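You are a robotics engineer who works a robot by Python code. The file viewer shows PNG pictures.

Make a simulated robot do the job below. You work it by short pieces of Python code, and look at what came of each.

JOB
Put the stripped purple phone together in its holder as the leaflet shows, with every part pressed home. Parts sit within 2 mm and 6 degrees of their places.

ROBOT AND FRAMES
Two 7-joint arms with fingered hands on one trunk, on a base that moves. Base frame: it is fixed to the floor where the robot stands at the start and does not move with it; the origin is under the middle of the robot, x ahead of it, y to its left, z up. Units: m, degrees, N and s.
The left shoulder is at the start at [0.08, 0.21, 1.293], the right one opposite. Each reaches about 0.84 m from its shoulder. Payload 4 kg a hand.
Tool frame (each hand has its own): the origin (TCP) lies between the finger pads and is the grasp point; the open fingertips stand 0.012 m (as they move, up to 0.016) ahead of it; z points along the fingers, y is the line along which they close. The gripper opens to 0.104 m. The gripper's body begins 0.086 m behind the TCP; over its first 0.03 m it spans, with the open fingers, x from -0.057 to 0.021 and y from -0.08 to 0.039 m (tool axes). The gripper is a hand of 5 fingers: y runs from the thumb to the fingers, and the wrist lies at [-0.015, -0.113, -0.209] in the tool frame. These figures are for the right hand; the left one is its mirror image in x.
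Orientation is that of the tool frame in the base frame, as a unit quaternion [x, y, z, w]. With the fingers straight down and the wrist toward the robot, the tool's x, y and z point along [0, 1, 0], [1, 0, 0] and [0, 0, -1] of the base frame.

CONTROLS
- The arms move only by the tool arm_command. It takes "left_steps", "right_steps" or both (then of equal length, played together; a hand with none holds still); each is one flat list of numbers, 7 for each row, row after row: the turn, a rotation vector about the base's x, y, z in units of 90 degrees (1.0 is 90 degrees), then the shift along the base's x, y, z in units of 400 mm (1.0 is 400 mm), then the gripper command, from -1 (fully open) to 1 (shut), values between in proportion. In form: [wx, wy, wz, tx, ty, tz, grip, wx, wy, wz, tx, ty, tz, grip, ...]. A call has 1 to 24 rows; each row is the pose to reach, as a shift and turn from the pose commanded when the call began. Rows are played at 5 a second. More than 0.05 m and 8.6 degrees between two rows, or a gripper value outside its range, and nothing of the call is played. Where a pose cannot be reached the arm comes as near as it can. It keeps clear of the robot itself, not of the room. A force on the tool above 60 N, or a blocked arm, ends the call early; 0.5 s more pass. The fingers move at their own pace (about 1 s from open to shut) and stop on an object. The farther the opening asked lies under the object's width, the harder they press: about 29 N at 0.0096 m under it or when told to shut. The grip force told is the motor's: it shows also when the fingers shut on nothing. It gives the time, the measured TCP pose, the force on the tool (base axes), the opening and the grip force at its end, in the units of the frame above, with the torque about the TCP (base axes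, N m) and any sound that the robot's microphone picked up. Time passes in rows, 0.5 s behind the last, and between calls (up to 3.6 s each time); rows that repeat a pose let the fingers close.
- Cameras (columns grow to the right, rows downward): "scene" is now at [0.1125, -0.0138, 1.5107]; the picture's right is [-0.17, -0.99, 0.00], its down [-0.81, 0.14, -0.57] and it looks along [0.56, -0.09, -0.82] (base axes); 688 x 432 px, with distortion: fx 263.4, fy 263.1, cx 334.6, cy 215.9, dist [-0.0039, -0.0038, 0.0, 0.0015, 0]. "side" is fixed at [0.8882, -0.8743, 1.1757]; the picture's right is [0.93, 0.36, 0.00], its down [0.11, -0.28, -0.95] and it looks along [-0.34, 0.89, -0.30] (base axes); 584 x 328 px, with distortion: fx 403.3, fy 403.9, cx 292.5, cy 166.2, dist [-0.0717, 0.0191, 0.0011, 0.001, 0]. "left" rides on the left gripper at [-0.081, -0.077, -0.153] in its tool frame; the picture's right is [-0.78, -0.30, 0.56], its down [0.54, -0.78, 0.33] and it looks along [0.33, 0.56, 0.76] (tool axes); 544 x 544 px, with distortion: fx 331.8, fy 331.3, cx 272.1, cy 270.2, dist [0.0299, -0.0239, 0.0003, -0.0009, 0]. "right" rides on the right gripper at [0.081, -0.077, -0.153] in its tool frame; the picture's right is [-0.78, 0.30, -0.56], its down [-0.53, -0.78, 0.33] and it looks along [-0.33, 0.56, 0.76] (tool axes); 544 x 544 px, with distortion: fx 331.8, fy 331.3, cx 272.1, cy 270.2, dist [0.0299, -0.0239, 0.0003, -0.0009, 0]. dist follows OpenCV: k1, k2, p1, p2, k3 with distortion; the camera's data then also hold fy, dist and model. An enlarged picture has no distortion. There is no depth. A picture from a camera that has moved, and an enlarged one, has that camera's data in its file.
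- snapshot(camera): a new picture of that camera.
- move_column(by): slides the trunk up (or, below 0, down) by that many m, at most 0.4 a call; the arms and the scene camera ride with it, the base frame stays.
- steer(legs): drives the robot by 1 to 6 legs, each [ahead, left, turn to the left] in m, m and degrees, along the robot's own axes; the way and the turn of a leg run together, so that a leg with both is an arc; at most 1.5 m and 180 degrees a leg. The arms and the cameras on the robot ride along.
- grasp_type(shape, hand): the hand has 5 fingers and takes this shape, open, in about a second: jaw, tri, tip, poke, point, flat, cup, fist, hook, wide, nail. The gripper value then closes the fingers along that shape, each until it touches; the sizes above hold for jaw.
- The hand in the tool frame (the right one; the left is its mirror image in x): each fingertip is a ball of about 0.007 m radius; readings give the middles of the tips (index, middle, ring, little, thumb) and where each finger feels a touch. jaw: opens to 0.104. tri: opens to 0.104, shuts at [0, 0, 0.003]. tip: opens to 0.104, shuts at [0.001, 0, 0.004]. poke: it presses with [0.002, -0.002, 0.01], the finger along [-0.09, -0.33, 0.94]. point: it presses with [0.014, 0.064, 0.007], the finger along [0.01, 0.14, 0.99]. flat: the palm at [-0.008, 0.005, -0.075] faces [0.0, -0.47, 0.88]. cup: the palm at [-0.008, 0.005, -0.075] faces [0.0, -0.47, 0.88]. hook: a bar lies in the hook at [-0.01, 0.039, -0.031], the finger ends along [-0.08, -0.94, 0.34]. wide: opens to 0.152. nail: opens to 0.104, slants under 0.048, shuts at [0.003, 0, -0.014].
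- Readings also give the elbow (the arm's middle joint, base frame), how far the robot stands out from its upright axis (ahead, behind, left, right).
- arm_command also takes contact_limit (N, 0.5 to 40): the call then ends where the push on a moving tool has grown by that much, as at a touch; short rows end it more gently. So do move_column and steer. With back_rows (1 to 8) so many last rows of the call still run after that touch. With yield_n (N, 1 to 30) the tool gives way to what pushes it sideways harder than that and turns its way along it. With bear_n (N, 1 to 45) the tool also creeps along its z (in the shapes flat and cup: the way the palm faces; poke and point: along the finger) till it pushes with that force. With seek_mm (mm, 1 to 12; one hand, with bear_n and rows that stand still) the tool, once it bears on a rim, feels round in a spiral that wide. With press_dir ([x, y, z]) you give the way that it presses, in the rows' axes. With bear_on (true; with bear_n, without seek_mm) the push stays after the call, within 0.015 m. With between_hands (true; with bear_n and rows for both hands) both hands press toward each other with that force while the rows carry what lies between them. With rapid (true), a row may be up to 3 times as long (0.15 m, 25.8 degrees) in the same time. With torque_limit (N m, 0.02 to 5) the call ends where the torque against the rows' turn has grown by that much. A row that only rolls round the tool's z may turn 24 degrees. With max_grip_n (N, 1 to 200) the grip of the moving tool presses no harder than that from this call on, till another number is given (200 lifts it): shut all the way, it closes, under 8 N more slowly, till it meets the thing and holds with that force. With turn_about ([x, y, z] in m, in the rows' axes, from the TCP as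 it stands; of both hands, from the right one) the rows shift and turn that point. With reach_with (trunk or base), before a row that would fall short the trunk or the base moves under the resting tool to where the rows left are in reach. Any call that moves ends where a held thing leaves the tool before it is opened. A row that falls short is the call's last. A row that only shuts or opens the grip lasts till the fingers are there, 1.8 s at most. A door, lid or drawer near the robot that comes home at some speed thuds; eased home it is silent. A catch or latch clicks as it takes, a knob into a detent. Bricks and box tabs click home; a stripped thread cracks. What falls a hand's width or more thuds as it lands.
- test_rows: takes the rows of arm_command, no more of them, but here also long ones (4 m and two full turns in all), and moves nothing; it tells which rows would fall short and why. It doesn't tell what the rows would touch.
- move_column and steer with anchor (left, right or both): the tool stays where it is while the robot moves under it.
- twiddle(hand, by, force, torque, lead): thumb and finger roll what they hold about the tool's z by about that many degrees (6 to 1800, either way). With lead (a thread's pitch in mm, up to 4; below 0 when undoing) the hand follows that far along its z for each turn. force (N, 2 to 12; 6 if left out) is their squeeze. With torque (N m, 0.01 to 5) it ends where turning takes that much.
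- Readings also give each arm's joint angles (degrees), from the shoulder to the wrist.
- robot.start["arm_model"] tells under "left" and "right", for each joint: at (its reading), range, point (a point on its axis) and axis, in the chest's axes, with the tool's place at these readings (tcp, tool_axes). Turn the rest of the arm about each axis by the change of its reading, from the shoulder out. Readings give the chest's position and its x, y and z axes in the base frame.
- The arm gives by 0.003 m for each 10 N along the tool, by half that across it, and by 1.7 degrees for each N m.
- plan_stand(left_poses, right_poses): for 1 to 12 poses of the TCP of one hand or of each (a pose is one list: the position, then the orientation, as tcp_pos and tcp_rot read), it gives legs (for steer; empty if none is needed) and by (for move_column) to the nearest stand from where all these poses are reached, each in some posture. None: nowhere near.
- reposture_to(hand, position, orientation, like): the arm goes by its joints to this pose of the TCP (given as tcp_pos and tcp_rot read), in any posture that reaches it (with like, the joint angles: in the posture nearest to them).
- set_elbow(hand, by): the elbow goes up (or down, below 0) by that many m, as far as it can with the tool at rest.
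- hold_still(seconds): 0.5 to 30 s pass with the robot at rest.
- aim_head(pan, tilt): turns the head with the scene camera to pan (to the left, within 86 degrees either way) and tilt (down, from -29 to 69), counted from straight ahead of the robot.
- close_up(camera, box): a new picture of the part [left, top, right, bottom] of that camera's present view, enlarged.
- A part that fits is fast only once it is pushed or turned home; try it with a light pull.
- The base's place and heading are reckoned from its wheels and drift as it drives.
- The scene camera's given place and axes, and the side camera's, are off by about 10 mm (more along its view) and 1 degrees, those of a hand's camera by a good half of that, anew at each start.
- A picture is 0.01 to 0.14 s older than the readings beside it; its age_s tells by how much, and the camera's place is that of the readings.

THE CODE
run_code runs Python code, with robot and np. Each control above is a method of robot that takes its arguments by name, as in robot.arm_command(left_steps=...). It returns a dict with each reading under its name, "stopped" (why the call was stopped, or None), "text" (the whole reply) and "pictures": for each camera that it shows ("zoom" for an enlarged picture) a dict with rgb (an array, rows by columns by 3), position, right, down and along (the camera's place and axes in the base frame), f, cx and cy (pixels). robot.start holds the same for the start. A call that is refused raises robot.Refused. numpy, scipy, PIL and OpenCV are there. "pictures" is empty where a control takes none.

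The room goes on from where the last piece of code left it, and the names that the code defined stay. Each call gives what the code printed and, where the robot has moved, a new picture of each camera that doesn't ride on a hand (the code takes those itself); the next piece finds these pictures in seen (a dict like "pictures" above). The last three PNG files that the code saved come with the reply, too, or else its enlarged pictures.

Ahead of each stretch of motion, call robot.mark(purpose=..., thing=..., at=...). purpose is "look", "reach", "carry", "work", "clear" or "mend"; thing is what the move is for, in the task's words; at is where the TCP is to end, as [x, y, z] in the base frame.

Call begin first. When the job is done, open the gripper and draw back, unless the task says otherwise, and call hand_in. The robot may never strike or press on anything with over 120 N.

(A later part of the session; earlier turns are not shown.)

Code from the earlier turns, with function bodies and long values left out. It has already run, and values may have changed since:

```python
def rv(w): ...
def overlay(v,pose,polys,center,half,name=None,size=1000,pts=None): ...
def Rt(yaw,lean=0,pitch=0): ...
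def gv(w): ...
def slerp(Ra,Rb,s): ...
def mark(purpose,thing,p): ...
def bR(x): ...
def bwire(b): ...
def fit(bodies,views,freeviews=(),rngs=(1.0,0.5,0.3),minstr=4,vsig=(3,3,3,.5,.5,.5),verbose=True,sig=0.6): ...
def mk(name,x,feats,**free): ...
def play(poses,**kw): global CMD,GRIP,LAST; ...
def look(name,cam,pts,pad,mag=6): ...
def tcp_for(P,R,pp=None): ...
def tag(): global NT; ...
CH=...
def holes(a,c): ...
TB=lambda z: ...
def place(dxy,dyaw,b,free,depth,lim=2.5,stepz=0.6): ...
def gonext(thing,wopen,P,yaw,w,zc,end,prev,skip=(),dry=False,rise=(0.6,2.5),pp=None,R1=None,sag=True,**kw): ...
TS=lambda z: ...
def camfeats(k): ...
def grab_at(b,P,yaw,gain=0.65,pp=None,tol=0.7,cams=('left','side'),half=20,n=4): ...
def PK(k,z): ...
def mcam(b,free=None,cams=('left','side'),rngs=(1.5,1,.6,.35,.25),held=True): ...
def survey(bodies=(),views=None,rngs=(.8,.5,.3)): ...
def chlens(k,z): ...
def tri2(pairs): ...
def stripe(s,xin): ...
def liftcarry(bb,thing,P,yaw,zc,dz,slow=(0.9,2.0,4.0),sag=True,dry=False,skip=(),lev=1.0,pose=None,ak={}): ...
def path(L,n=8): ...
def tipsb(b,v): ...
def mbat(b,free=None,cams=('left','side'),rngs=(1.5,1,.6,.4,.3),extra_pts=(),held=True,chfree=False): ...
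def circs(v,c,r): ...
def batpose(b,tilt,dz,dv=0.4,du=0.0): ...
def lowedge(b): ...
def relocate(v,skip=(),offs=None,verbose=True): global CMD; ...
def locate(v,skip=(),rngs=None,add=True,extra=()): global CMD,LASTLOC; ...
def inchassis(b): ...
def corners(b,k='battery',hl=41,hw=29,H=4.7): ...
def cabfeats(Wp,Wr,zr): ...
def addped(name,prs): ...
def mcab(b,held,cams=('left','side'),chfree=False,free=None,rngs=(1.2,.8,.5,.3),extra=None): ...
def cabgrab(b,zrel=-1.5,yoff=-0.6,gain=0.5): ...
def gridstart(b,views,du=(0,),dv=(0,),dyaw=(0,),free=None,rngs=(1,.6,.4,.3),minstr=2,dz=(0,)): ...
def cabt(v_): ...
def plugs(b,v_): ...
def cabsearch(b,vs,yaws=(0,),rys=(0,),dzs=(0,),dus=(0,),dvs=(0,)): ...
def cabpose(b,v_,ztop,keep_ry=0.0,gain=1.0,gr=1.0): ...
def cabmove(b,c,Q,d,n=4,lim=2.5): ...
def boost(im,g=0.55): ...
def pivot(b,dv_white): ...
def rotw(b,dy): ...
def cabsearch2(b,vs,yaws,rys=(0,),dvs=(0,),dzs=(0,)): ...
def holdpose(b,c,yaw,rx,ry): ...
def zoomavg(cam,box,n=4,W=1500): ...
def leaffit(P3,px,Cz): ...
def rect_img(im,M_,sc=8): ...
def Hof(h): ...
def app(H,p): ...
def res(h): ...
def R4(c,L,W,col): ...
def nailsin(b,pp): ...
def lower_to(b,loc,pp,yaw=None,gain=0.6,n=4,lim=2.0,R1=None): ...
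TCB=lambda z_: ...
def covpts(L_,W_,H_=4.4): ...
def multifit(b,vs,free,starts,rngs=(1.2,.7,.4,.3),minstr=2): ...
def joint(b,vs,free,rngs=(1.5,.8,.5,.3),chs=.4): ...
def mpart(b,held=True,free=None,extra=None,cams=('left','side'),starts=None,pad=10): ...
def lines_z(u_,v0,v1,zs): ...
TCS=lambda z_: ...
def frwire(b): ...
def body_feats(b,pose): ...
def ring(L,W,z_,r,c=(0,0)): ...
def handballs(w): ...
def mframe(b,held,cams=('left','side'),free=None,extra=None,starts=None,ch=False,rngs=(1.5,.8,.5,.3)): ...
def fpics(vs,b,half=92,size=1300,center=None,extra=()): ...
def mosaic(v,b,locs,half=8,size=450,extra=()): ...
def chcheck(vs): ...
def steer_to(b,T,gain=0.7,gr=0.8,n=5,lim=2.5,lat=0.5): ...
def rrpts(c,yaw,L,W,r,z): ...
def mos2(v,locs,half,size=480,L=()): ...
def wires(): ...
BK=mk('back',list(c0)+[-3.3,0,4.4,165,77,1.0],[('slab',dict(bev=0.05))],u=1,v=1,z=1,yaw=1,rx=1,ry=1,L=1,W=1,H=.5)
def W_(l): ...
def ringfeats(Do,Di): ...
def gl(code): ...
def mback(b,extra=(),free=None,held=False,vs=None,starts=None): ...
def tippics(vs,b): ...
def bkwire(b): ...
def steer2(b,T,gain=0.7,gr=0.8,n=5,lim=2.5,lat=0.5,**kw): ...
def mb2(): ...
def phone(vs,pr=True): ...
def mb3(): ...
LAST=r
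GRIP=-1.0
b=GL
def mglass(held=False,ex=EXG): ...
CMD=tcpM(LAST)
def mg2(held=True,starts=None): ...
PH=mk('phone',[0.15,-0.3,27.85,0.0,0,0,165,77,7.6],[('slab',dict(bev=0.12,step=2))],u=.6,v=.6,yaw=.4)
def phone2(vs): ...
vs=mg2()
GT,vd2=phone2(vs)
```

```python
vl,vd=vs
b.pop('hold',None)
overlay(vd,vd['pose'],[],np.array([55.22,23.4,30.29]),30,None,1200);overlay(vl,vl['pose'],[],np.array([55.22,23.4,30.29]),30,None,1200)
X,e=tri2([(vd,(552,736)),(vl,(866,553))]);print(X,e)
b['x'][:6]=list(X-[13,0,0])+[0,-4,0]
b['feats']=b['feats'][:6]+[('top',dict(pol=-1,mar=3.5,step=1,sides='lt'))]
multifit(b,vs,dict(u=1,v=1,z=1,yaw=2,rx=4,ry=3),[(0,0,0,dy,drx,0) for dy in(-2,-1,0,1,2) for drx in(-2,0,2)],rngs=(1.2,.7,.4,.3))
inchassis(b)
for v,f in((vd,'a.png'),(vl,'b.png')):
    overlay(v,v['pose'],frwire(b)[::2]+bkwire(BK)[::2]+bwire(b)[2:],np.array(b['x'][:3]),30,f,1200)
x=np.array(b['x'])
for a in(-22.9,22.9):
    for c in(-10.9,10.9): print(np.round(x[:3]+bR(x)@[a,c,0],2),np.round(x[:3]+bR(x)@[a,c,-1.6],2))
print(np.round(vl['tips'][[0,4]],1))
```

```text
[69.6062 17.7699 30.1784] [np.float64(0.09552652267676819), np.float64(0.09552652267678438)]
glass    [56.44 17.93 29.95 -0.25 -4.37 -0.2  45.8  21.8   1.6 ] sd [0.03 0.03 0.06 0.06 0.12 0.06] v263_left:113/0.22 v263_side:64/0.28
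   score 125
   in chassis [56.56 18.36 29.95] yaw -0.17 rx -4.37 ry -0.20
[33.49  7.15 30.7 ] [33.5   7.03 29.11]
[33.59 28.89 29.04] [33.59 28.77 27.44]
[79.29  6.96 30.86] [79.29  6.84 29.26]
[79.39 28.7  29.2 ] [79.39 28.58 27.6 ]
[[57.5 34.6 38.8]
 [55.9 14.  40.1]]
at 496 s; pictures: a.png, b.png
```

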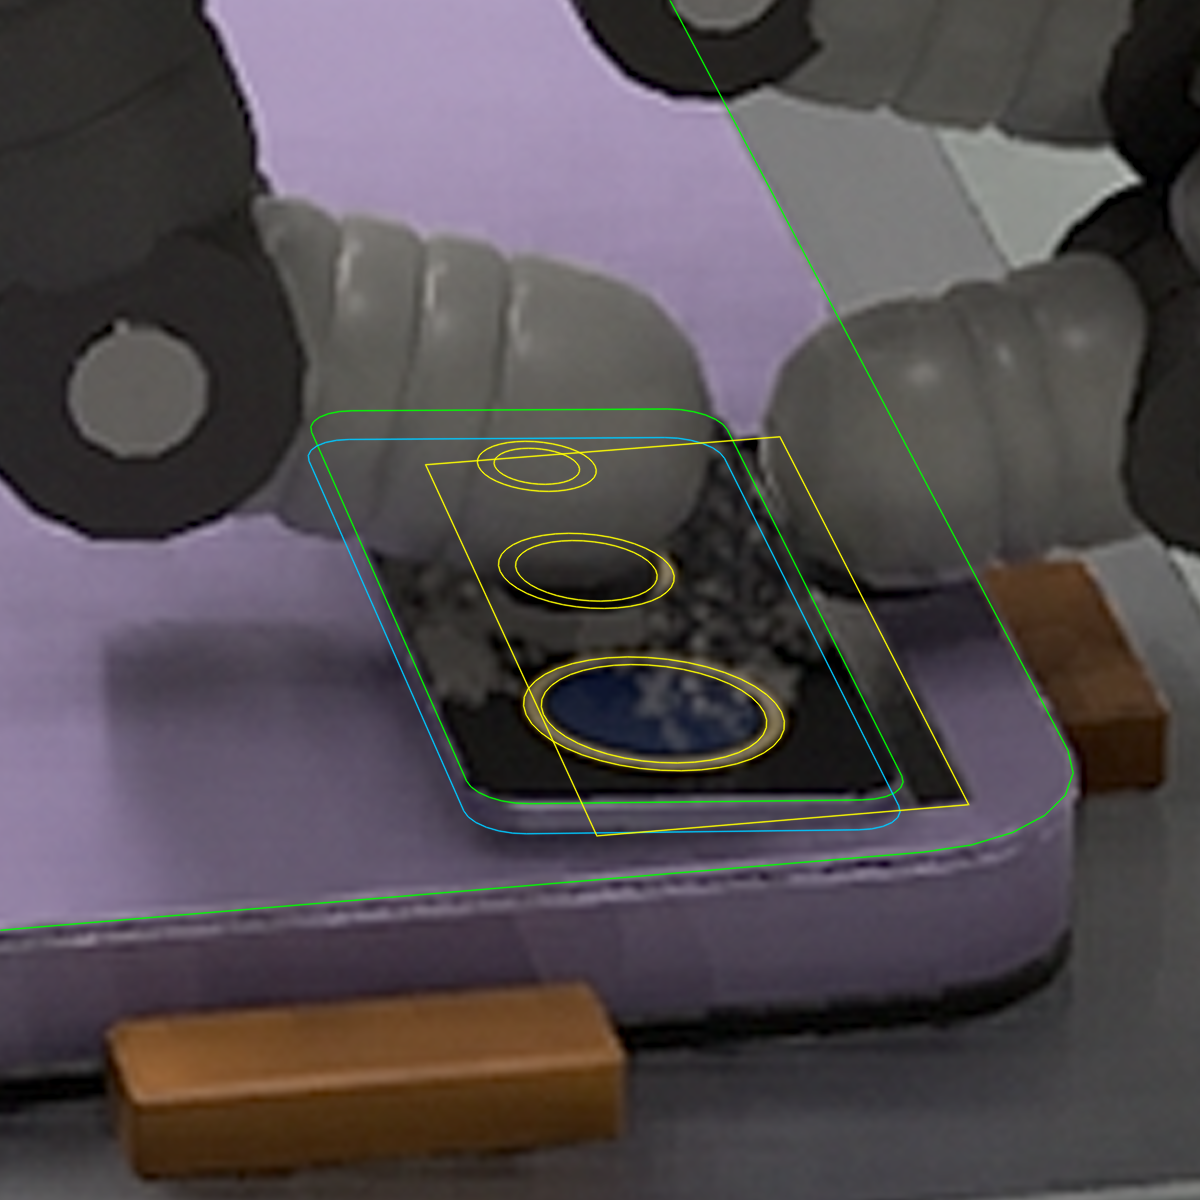

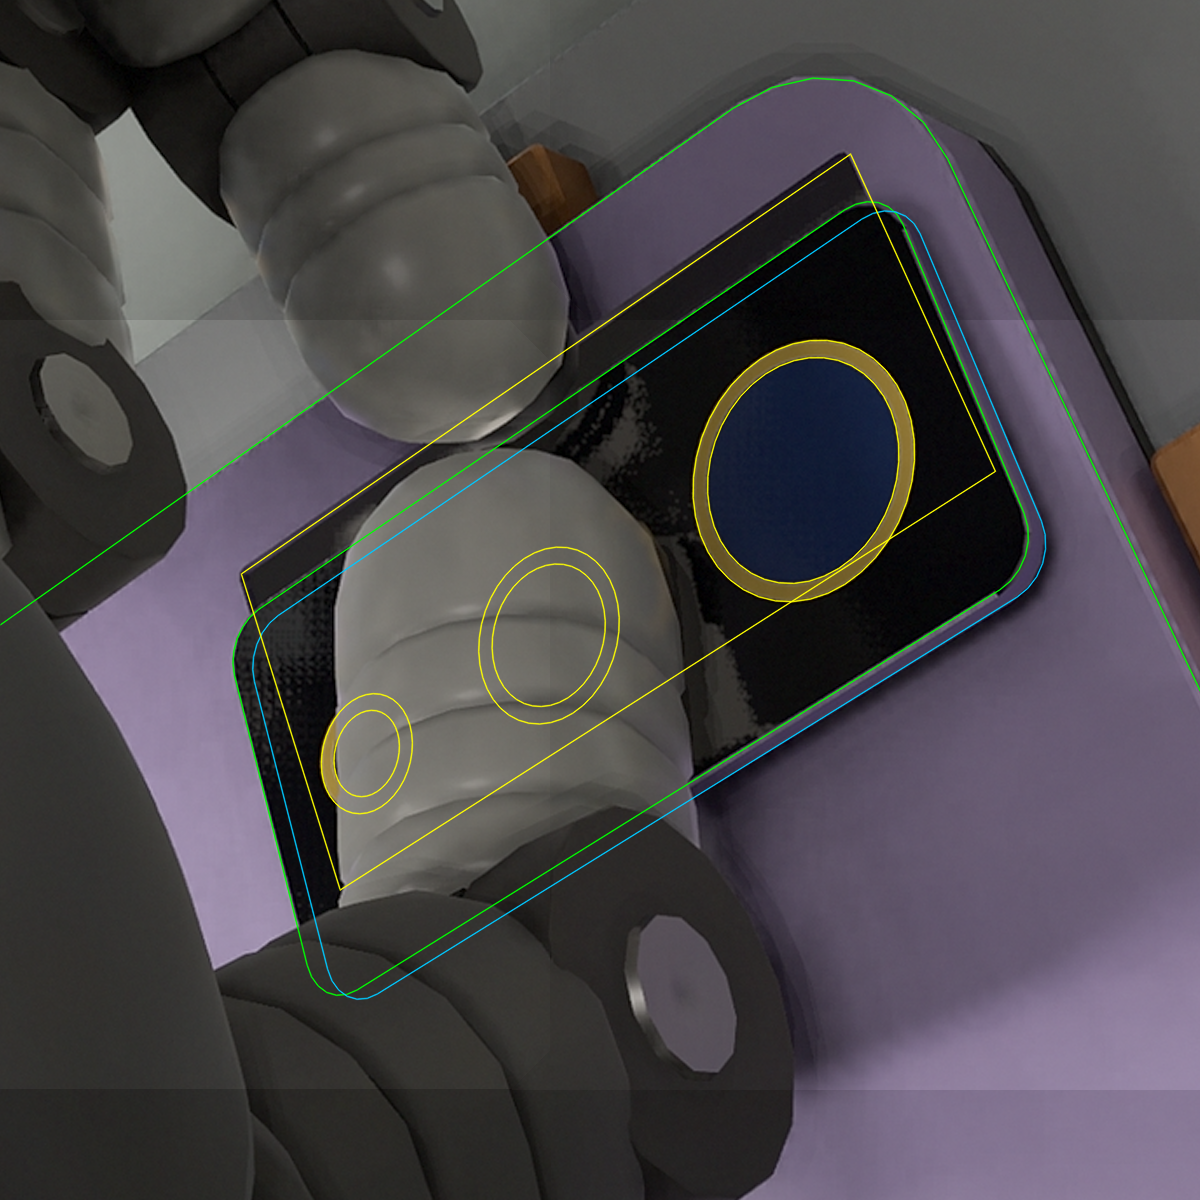

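```python
p0,Ra=CMD
R1=Rt(-0.2,0.3,-0.3);wq=31.0
PPTH=np.array([-1.8,-0.5-(wq+5.5)/2,-6.3])
pt=tcp_for(np.array([56.4,7.05-1.8,28.9]),R1,PPTH);print(pt,p0)
mark('mend','camera glass',pt+[0,6.4,0])
g0=gv(11.0);g1=gv(wq)
ps_=[(p0+[0,0,1.6],Ra,g0),(p0+[0,0,2.2],slerp(Ra,R1,.3),gv(18)),(np.r_[(p0[:2]+pt[:2])/2,p0[2]+2.2],slerp(Ra,R1,.7),g1),(np.r_[pt[:2],p0[2]+2.0],R1,g1),(np.r_[pt[:2],p0[2]+2.0],R1,g1)]
r=play(ps_)
def mg3():
    vs=mg2(held=False,starts=[(0,dv,0,0,drx,0) for dv in(-1,0,1) for drx in(0,3)]);q=CMD[0]+CMD[1]@PPTH;print('   thumb nail',np.round(q,2),'reported tips',np.round(vs[0]['tips'][[0,4]],1).tolist());return vs
vs=mg3()
```

```text
[54.6319 23.973  22.5114] [53.2878 25.0445 24.2604]
t=497.0 stop: None | tcp [54.33 24.79 26.3 ] ang [ 0.28  0.21 -0.48] F [-0.5  0.2  0.1] w 30.0 gf 0.1 idx [ -2.6  21.9 -12.6] th [ -2.3 -23.1 -15.5]
   > left joints allow a turn about the tool's z of: [230.0, -170.0]
    err [-0.3   0.81  0.04] [-0.18 -0.09  0.48]
   true tcp [55.16 24.04 26.34] [ 0.26  0.42 -0.51]  read-true [-0.83  0.75 -0.04] [ 0.02 -0.22  0.03] score 402/768
glass    [56.51 17.92 30.08 -0.39 -4.59 -0.2  45.8  21.8   1.6 ] sd [0.03 0.02 0.05 0.04 0.1  0.05] v265_left:226/0.20 v265_side:105/0.53
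   score 217
   in chassis [56.63 18.35 30.08] yaw -0.30 rx -4.59 ry -0.20
   nails in part [0.68 5.47 2.99]
   thumb nail [57.09  5.36 32.79] reported tips [[57.8, 46.1, 38.7], [57.7, 1.1, 42.0]]
at 497 s; pictures: scene, side, a.png, b.png
```

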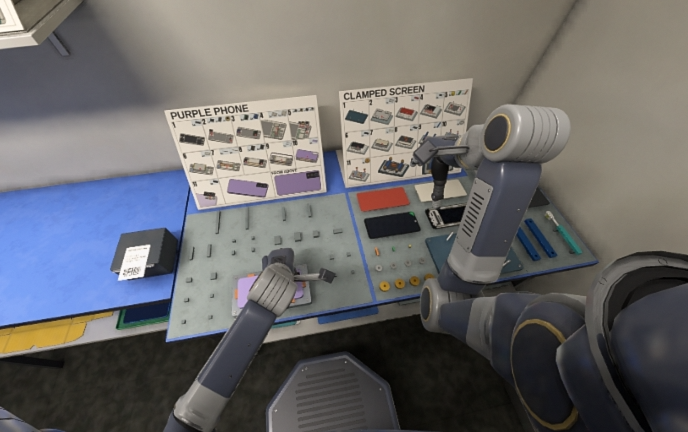

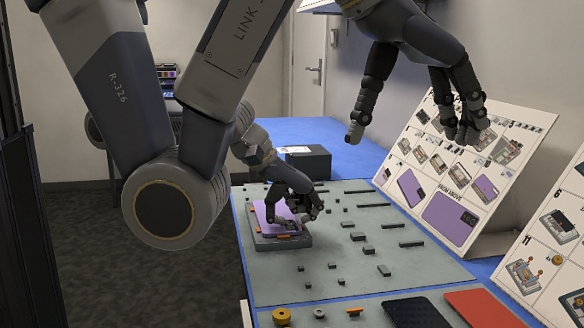

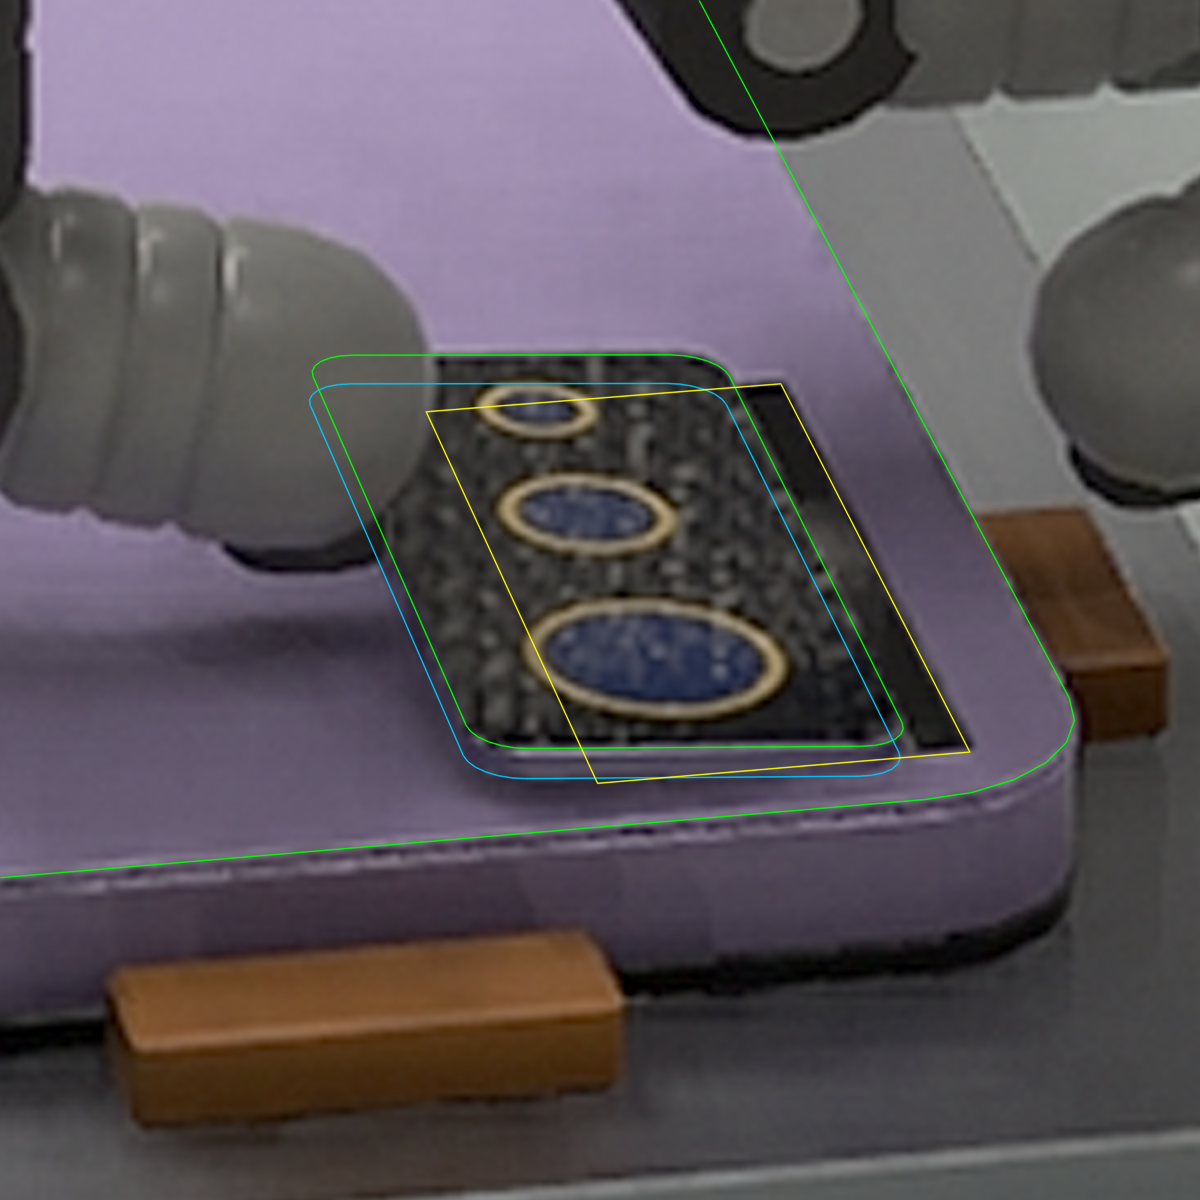

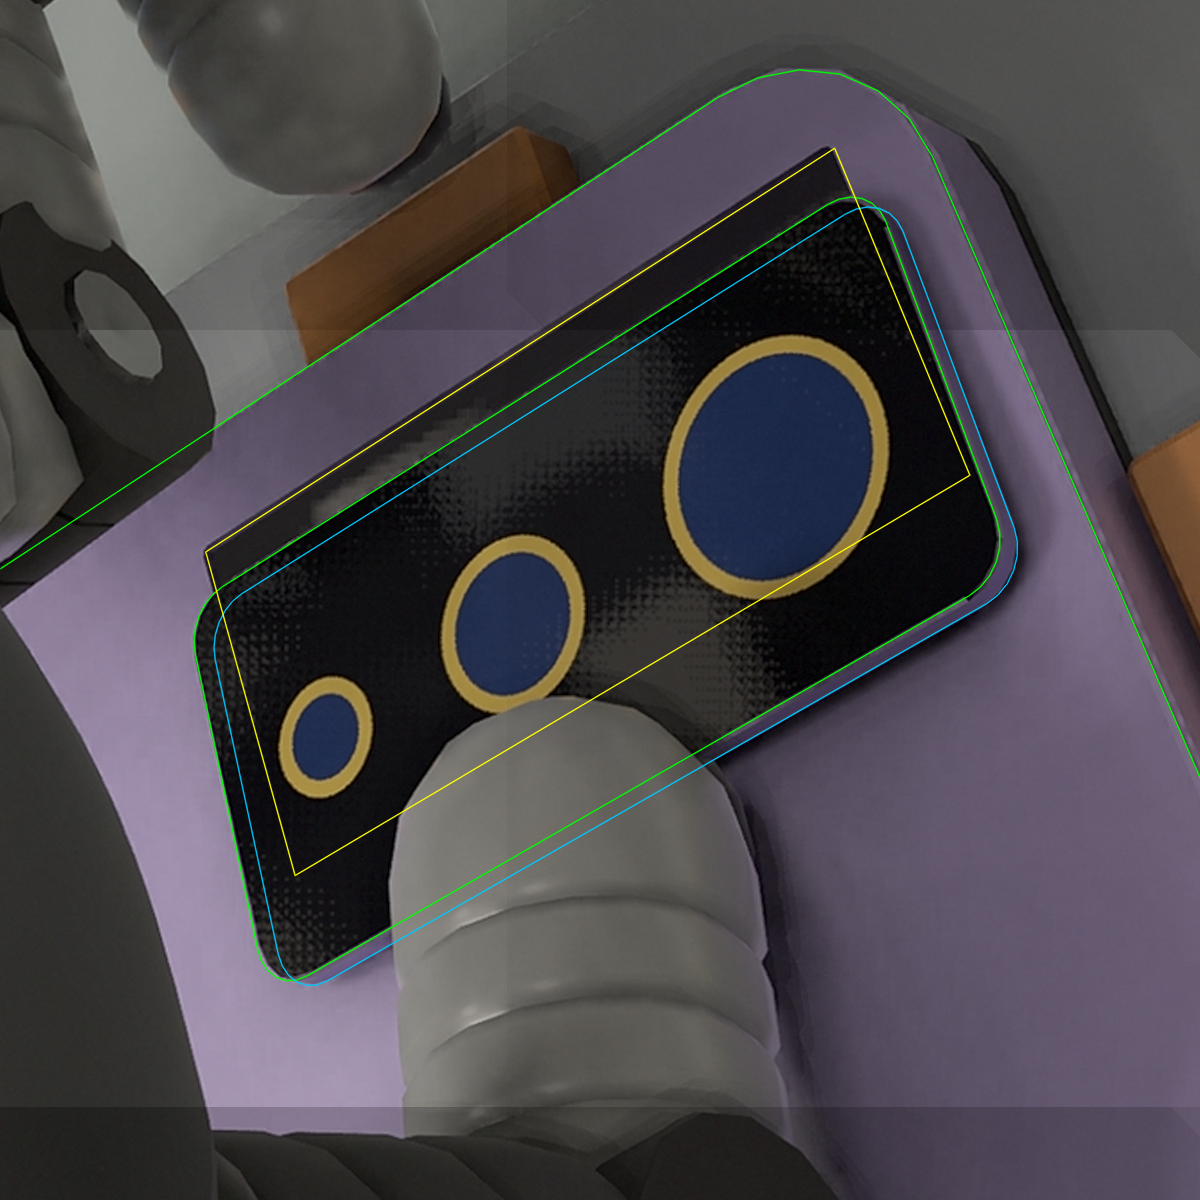

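```python
import inspect
vs=mg3();print(b['x'])
```

```text
true tcp [55.16 24.04 26.34] [ 0.26  0.42 -0.51]  read-true [-0.83  0.74 -0.03] [ 0.03 -0.22  0.03] score 403/766
glass    [56.52 17.91 30.1  -0.4  -4.58 -0.21 45.8  21.8   1.6 ] sd [0.03 0.02 0.05 0.04 0.1  0.06] v266_left:226/0.21 v266_side:102/0.55
   score 212
   in chassis [56.64 18.34 30.1 ] yaw -0.31 rx -4.58 ry -0.21
   nails in part [0.67 5.49 2.97]
   thumb nail [57.09  5.36 32.79] reported tips [[57.8, 46.1, 38.7], [57.7, 1.1, 42.0]]
[56.51748405320215, 17.908064094019654, 30.100542595745235, -0.3980332655379555, -4.581263290447069, -0.21287298441928393, 45.8, 21.8, 1.6]
at 497 s; pictures: a.png, b.png
```

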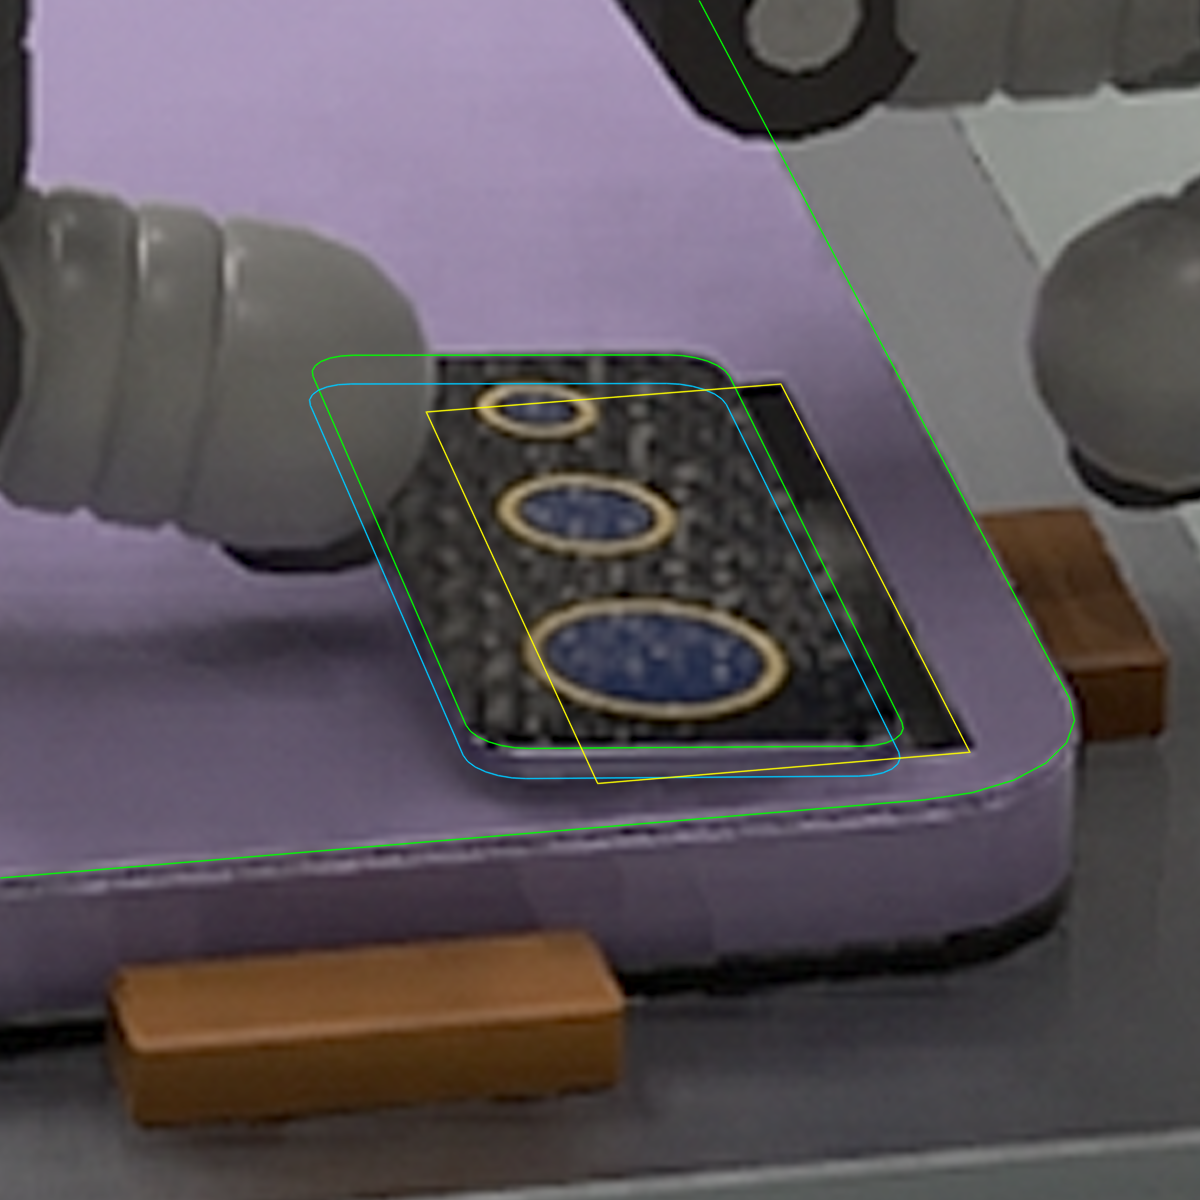

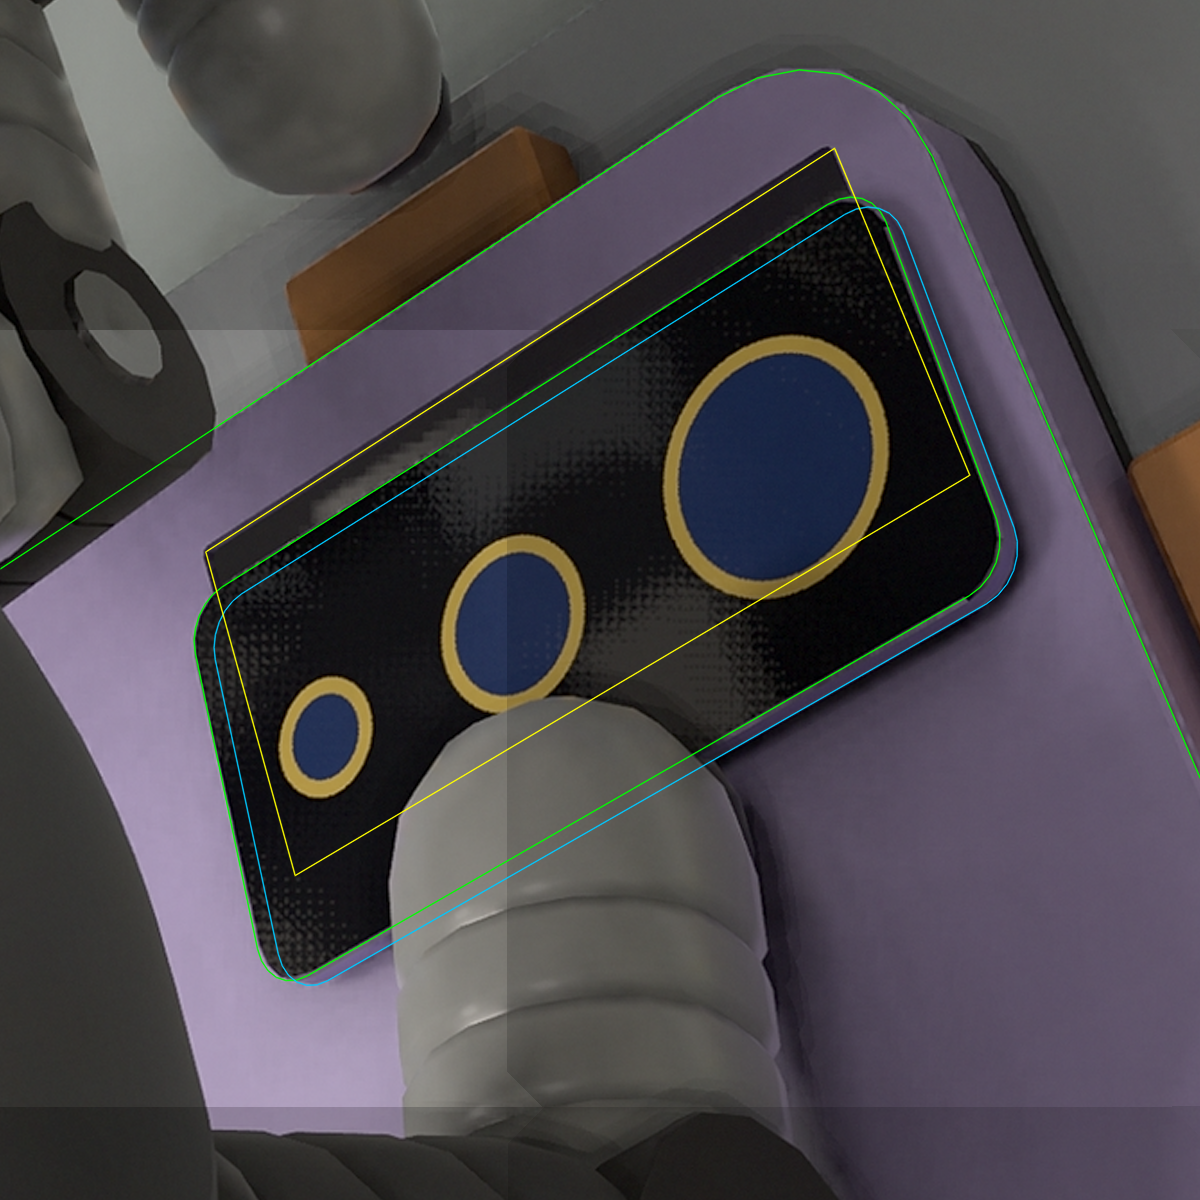

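```python
p0_,Ra_=CMD
tg_=p0_+np.array([-0.5,0,-3.9])
mark('mend','camera glass',tg_+[0,6.2,0])
r=play([(p0_+(tg_-p0_)*s_,Ra_,GRIP) for s_ in (0.4,0.75,1.0)],contact_limit=2)
vs=mg3()
```

```text
t=498.0 stop: None | tcp [54.47 24.46 23.  ] ang [ 0.28  0.25 -0.63] F [-0.6 -0.1  0.3] w 30.3 gf 0.2 idx [ -2.6  21.9 -12.6] th [ -2.3 -23.1 -15.5]
   > left_touch: [-, -, -, -, [0.0013, -0.0166, -0.0065]]
   > left joints allow a turn about the tool's z of: [230.0, -170.0]
    err [-0.19  0.41  0.57] [-0.12 -0.17  0.03]
   true tcp [54.37 25.03 22.7 ] [ 0.22  0.42 -0.56]  read-true [ 0.11 -0.57  0.3 ] [ 0.06 -0.17 -0.08] score 403/748
glass    [55.79 18.65 30.61 -5.14  9.12 -4.44 45.8  21.8   1.6 ] sd [0.06 0.04 0.07 0.17 0.56 0.14] v267_left:16/1.61 v267_side:64/0.45
   score 45
   in chassis [55.9  19.08 30.61] yaw -5.06 rx 9.12 ry -4.44
   nails in part [-0.11  5.65 -2.55]
   thumb nail [56.28  6.35 29.17] reported tips [[57.0, 47.1, 35.1], [56.9, 2.1, 38.4]]
at 498 s; pictures: scene, side, a.png, b.png
```

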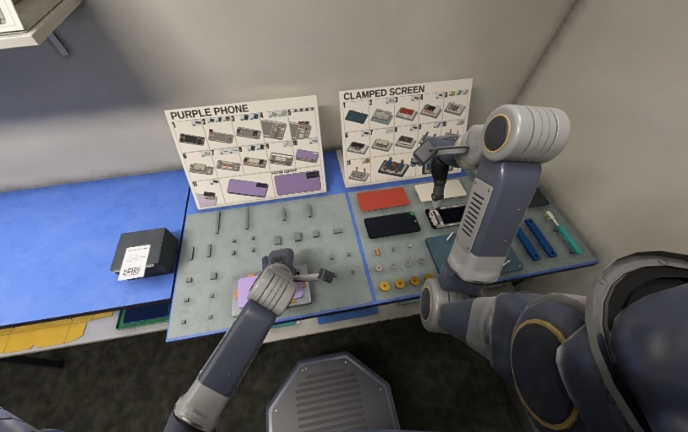

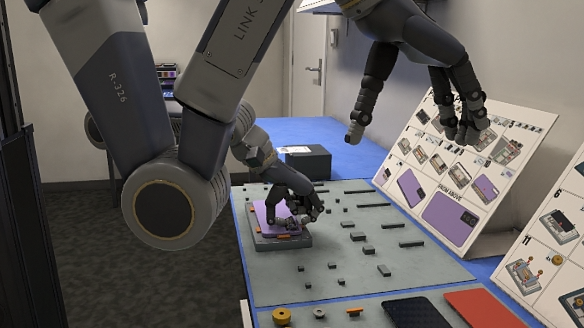

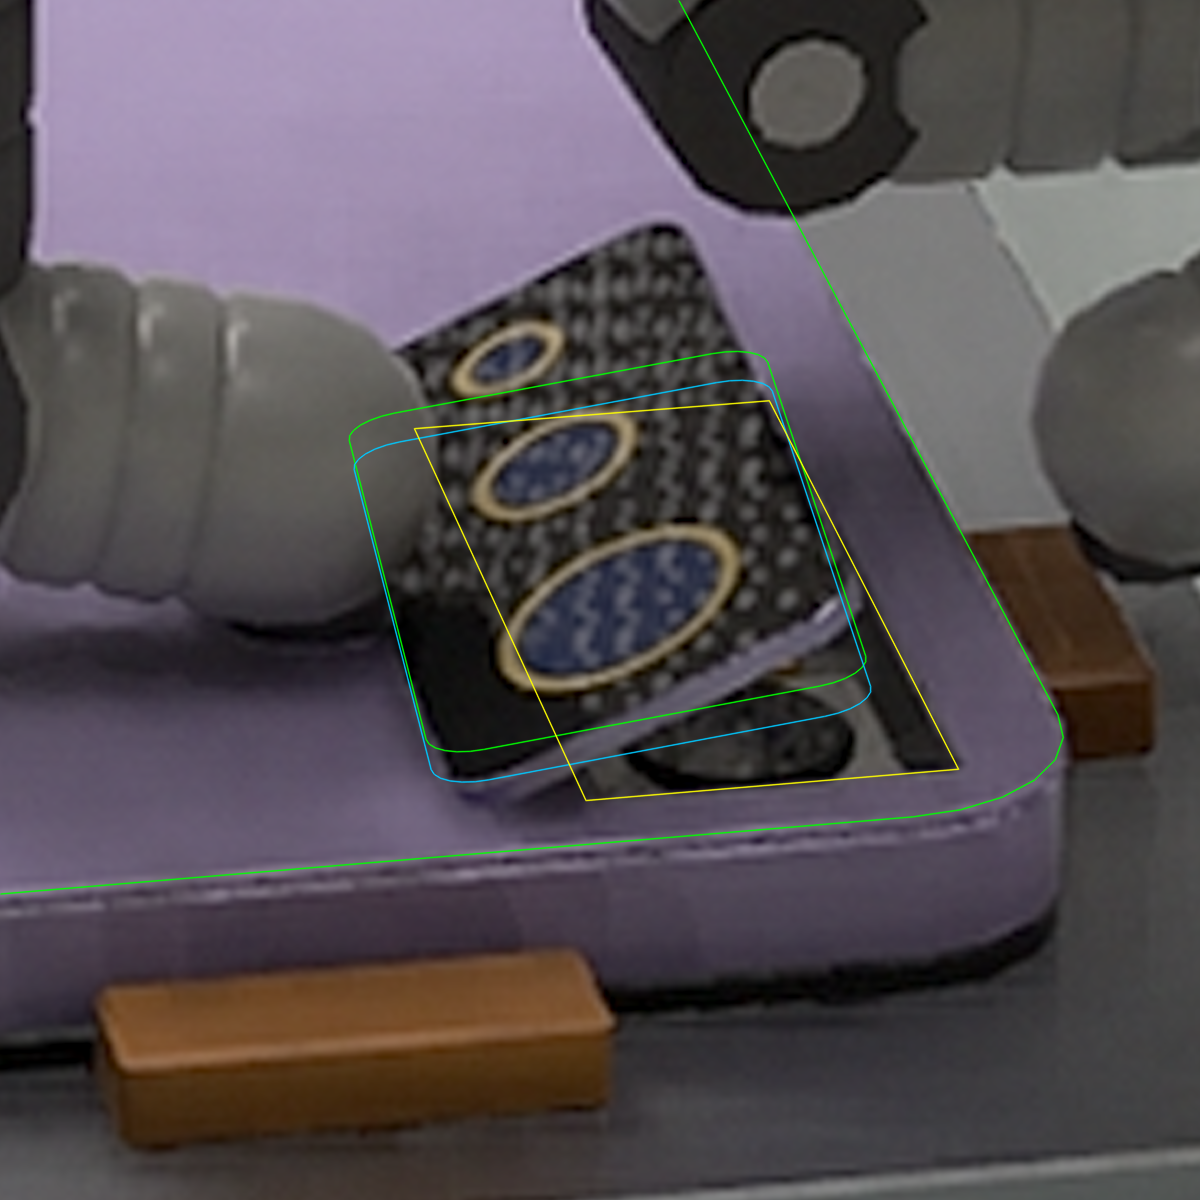

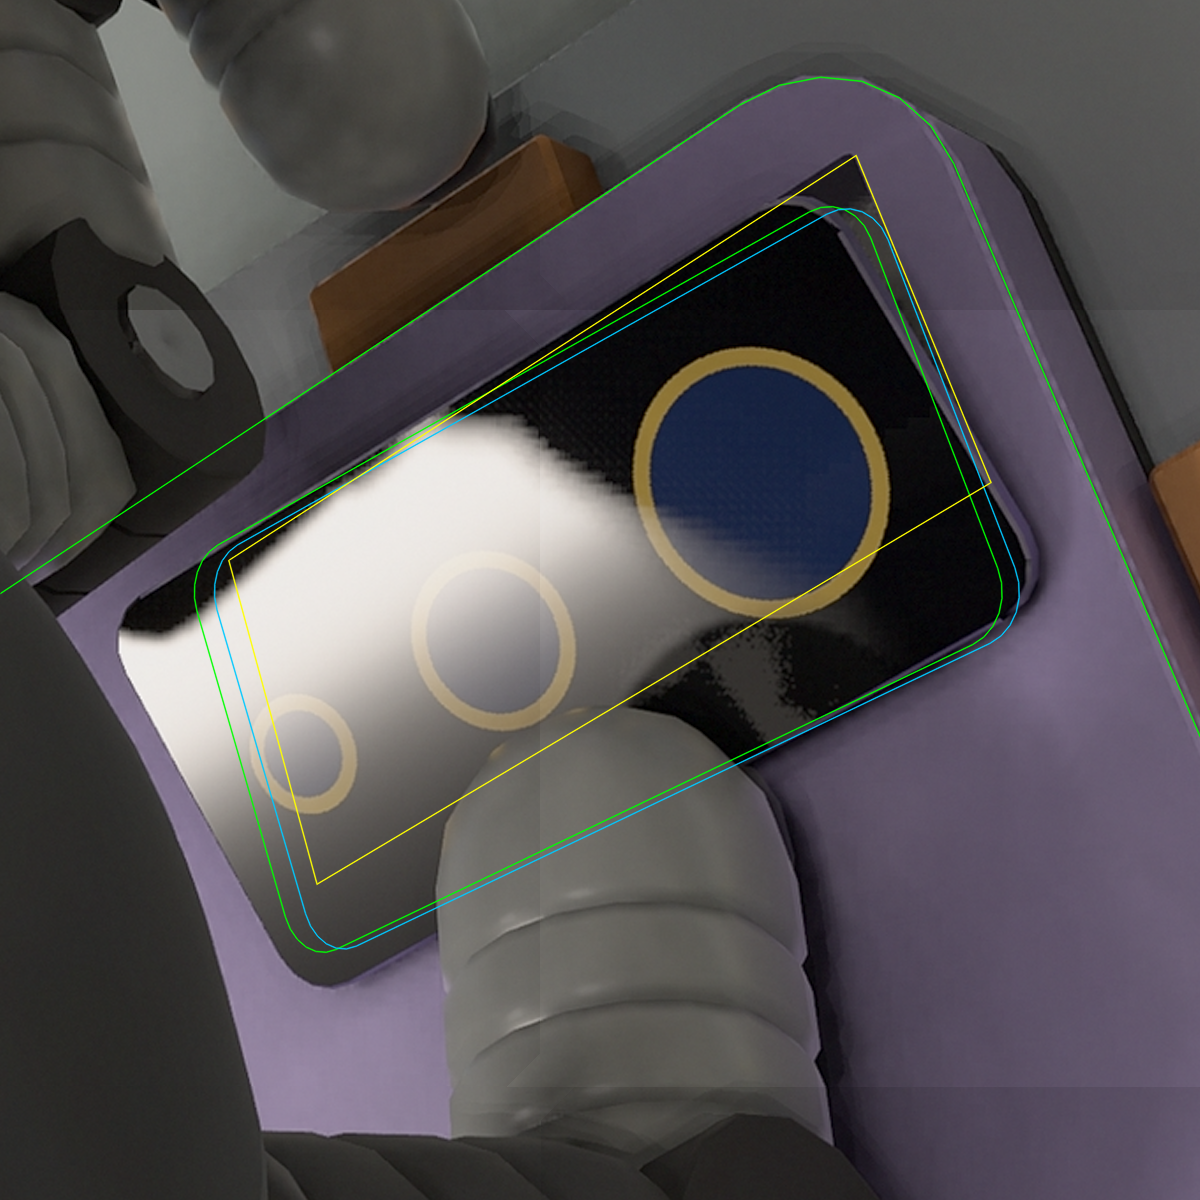

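```python
b['x'][:6]=[56.3,17.5,33.2,-0.4,22,0]
vs=mg2(held=False,starts=[(0,dv,dz,0,drx,0) for dv in(-1,0,1) for dz in(-0.7,0,0.7) for drx in(-4,0,4)])
print(b['x']);print(LAST['text'])
```

```text
true tcp [54.37 25.03 22.71] [ 0.22  0.42 -0.56]  read-true [ 0.1  -0.57  0.3 ] [ 0.06 -0.17 -0.08] score 398/748
glass    [56.3  16.88 33.72 -0.86 25.22 -0.14 45.8  21.8   1.6 ] sd [0.03 0.02 0.04 0.03 0.24 0.06] v268_left:202/0.28 v268_side:120/0.37
   score 208
   in chassis [56.42 17.31 33.72] yaw -0.77 rx 25.22 ry -0.14
   nails in part [-0.02  4.97 -7.56]
[56.30388191447935, 16.877328345232932, 33.7194897602698, -0.8602836223194423, 25.221846212007012, -0.13924764530182118, 45.8, 21.8, 1.6]
time: 498.0
left_tcp_pos: [0.6358, -0.1967, 0.8245]
left_tcp_rot: [0.469, 0.883, -0.004, -0.005]
left_wrist_force: [-0.4, 0.5, 0.3]
left_moment: [0.02, 0.02, 0.02]
left_gripper_width: 0.0303
left_gripper_force: 0.2
left_shape: nail
left_fingertips: [[-0.0026, 0.0219, -0.0126], [0.0078, -0.0036, -0.0474], [0.0249, -0.0075, -0.0545], [0.0364, -0.0088, -0.0624], [-0.0023, -0.0231, -0.0155]]
left_touch: [-, -, -, -, [0.0013, -0.0166, -0.0065]]
left_joint angles: [-28.2, -6.7, -8.6, 99.7, -24.7, -64.8, 42.1]
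left_elbow: [0.2364, -0.2268, 1.0006]
right_tcp_pos: [0.8537, -0.4356, 1.082]
right_tcp_rot: [0.475, 0.88, -0.001, 0.0]
right_wrist_force: [-0.4, 0.2, 0.4]
right_moment: [-0.04, 0.01, 0.04]
right_gripper_width: 0.1036
right_gripper_force: 0.0
right_shape: jaw
right_fingertips: [[0.0052, 0.0576, 0.0032], [-0.0111, 0.0588, 0.0039], [-0.0283, 0.0582, 0.0004], [-0.043, 0.0565, -0.0185], [0.0009, -0.059, 0.0016]]
right_joint angles: [17.6, 28.2, 0.0, 122.5, 11.5, -114.5, -9.4]
right_elbow: [0.6399, -0.5459, 1.024]
left joints allow a turn about the tool's z of: [230.0, -170.0]
trunk travel left (down, up): [-0.669, 0.171]
robot x, y, heading: [0.3407, -0.4477, 33.1]
stands out: [0.513, 0.27, 0.302, 0.335]
chest position: [0.3409, -0.4473, 1.2937]
chest axes: [[0.8367, 0.5477, -0.0016], [-0.5477, 0.8367, 0.0005], [0.0016, 0.0005, 1.0]]
head pan, tilt: [-9.5, 55.4]
at 498 s; pictures: a.png, b.png
```

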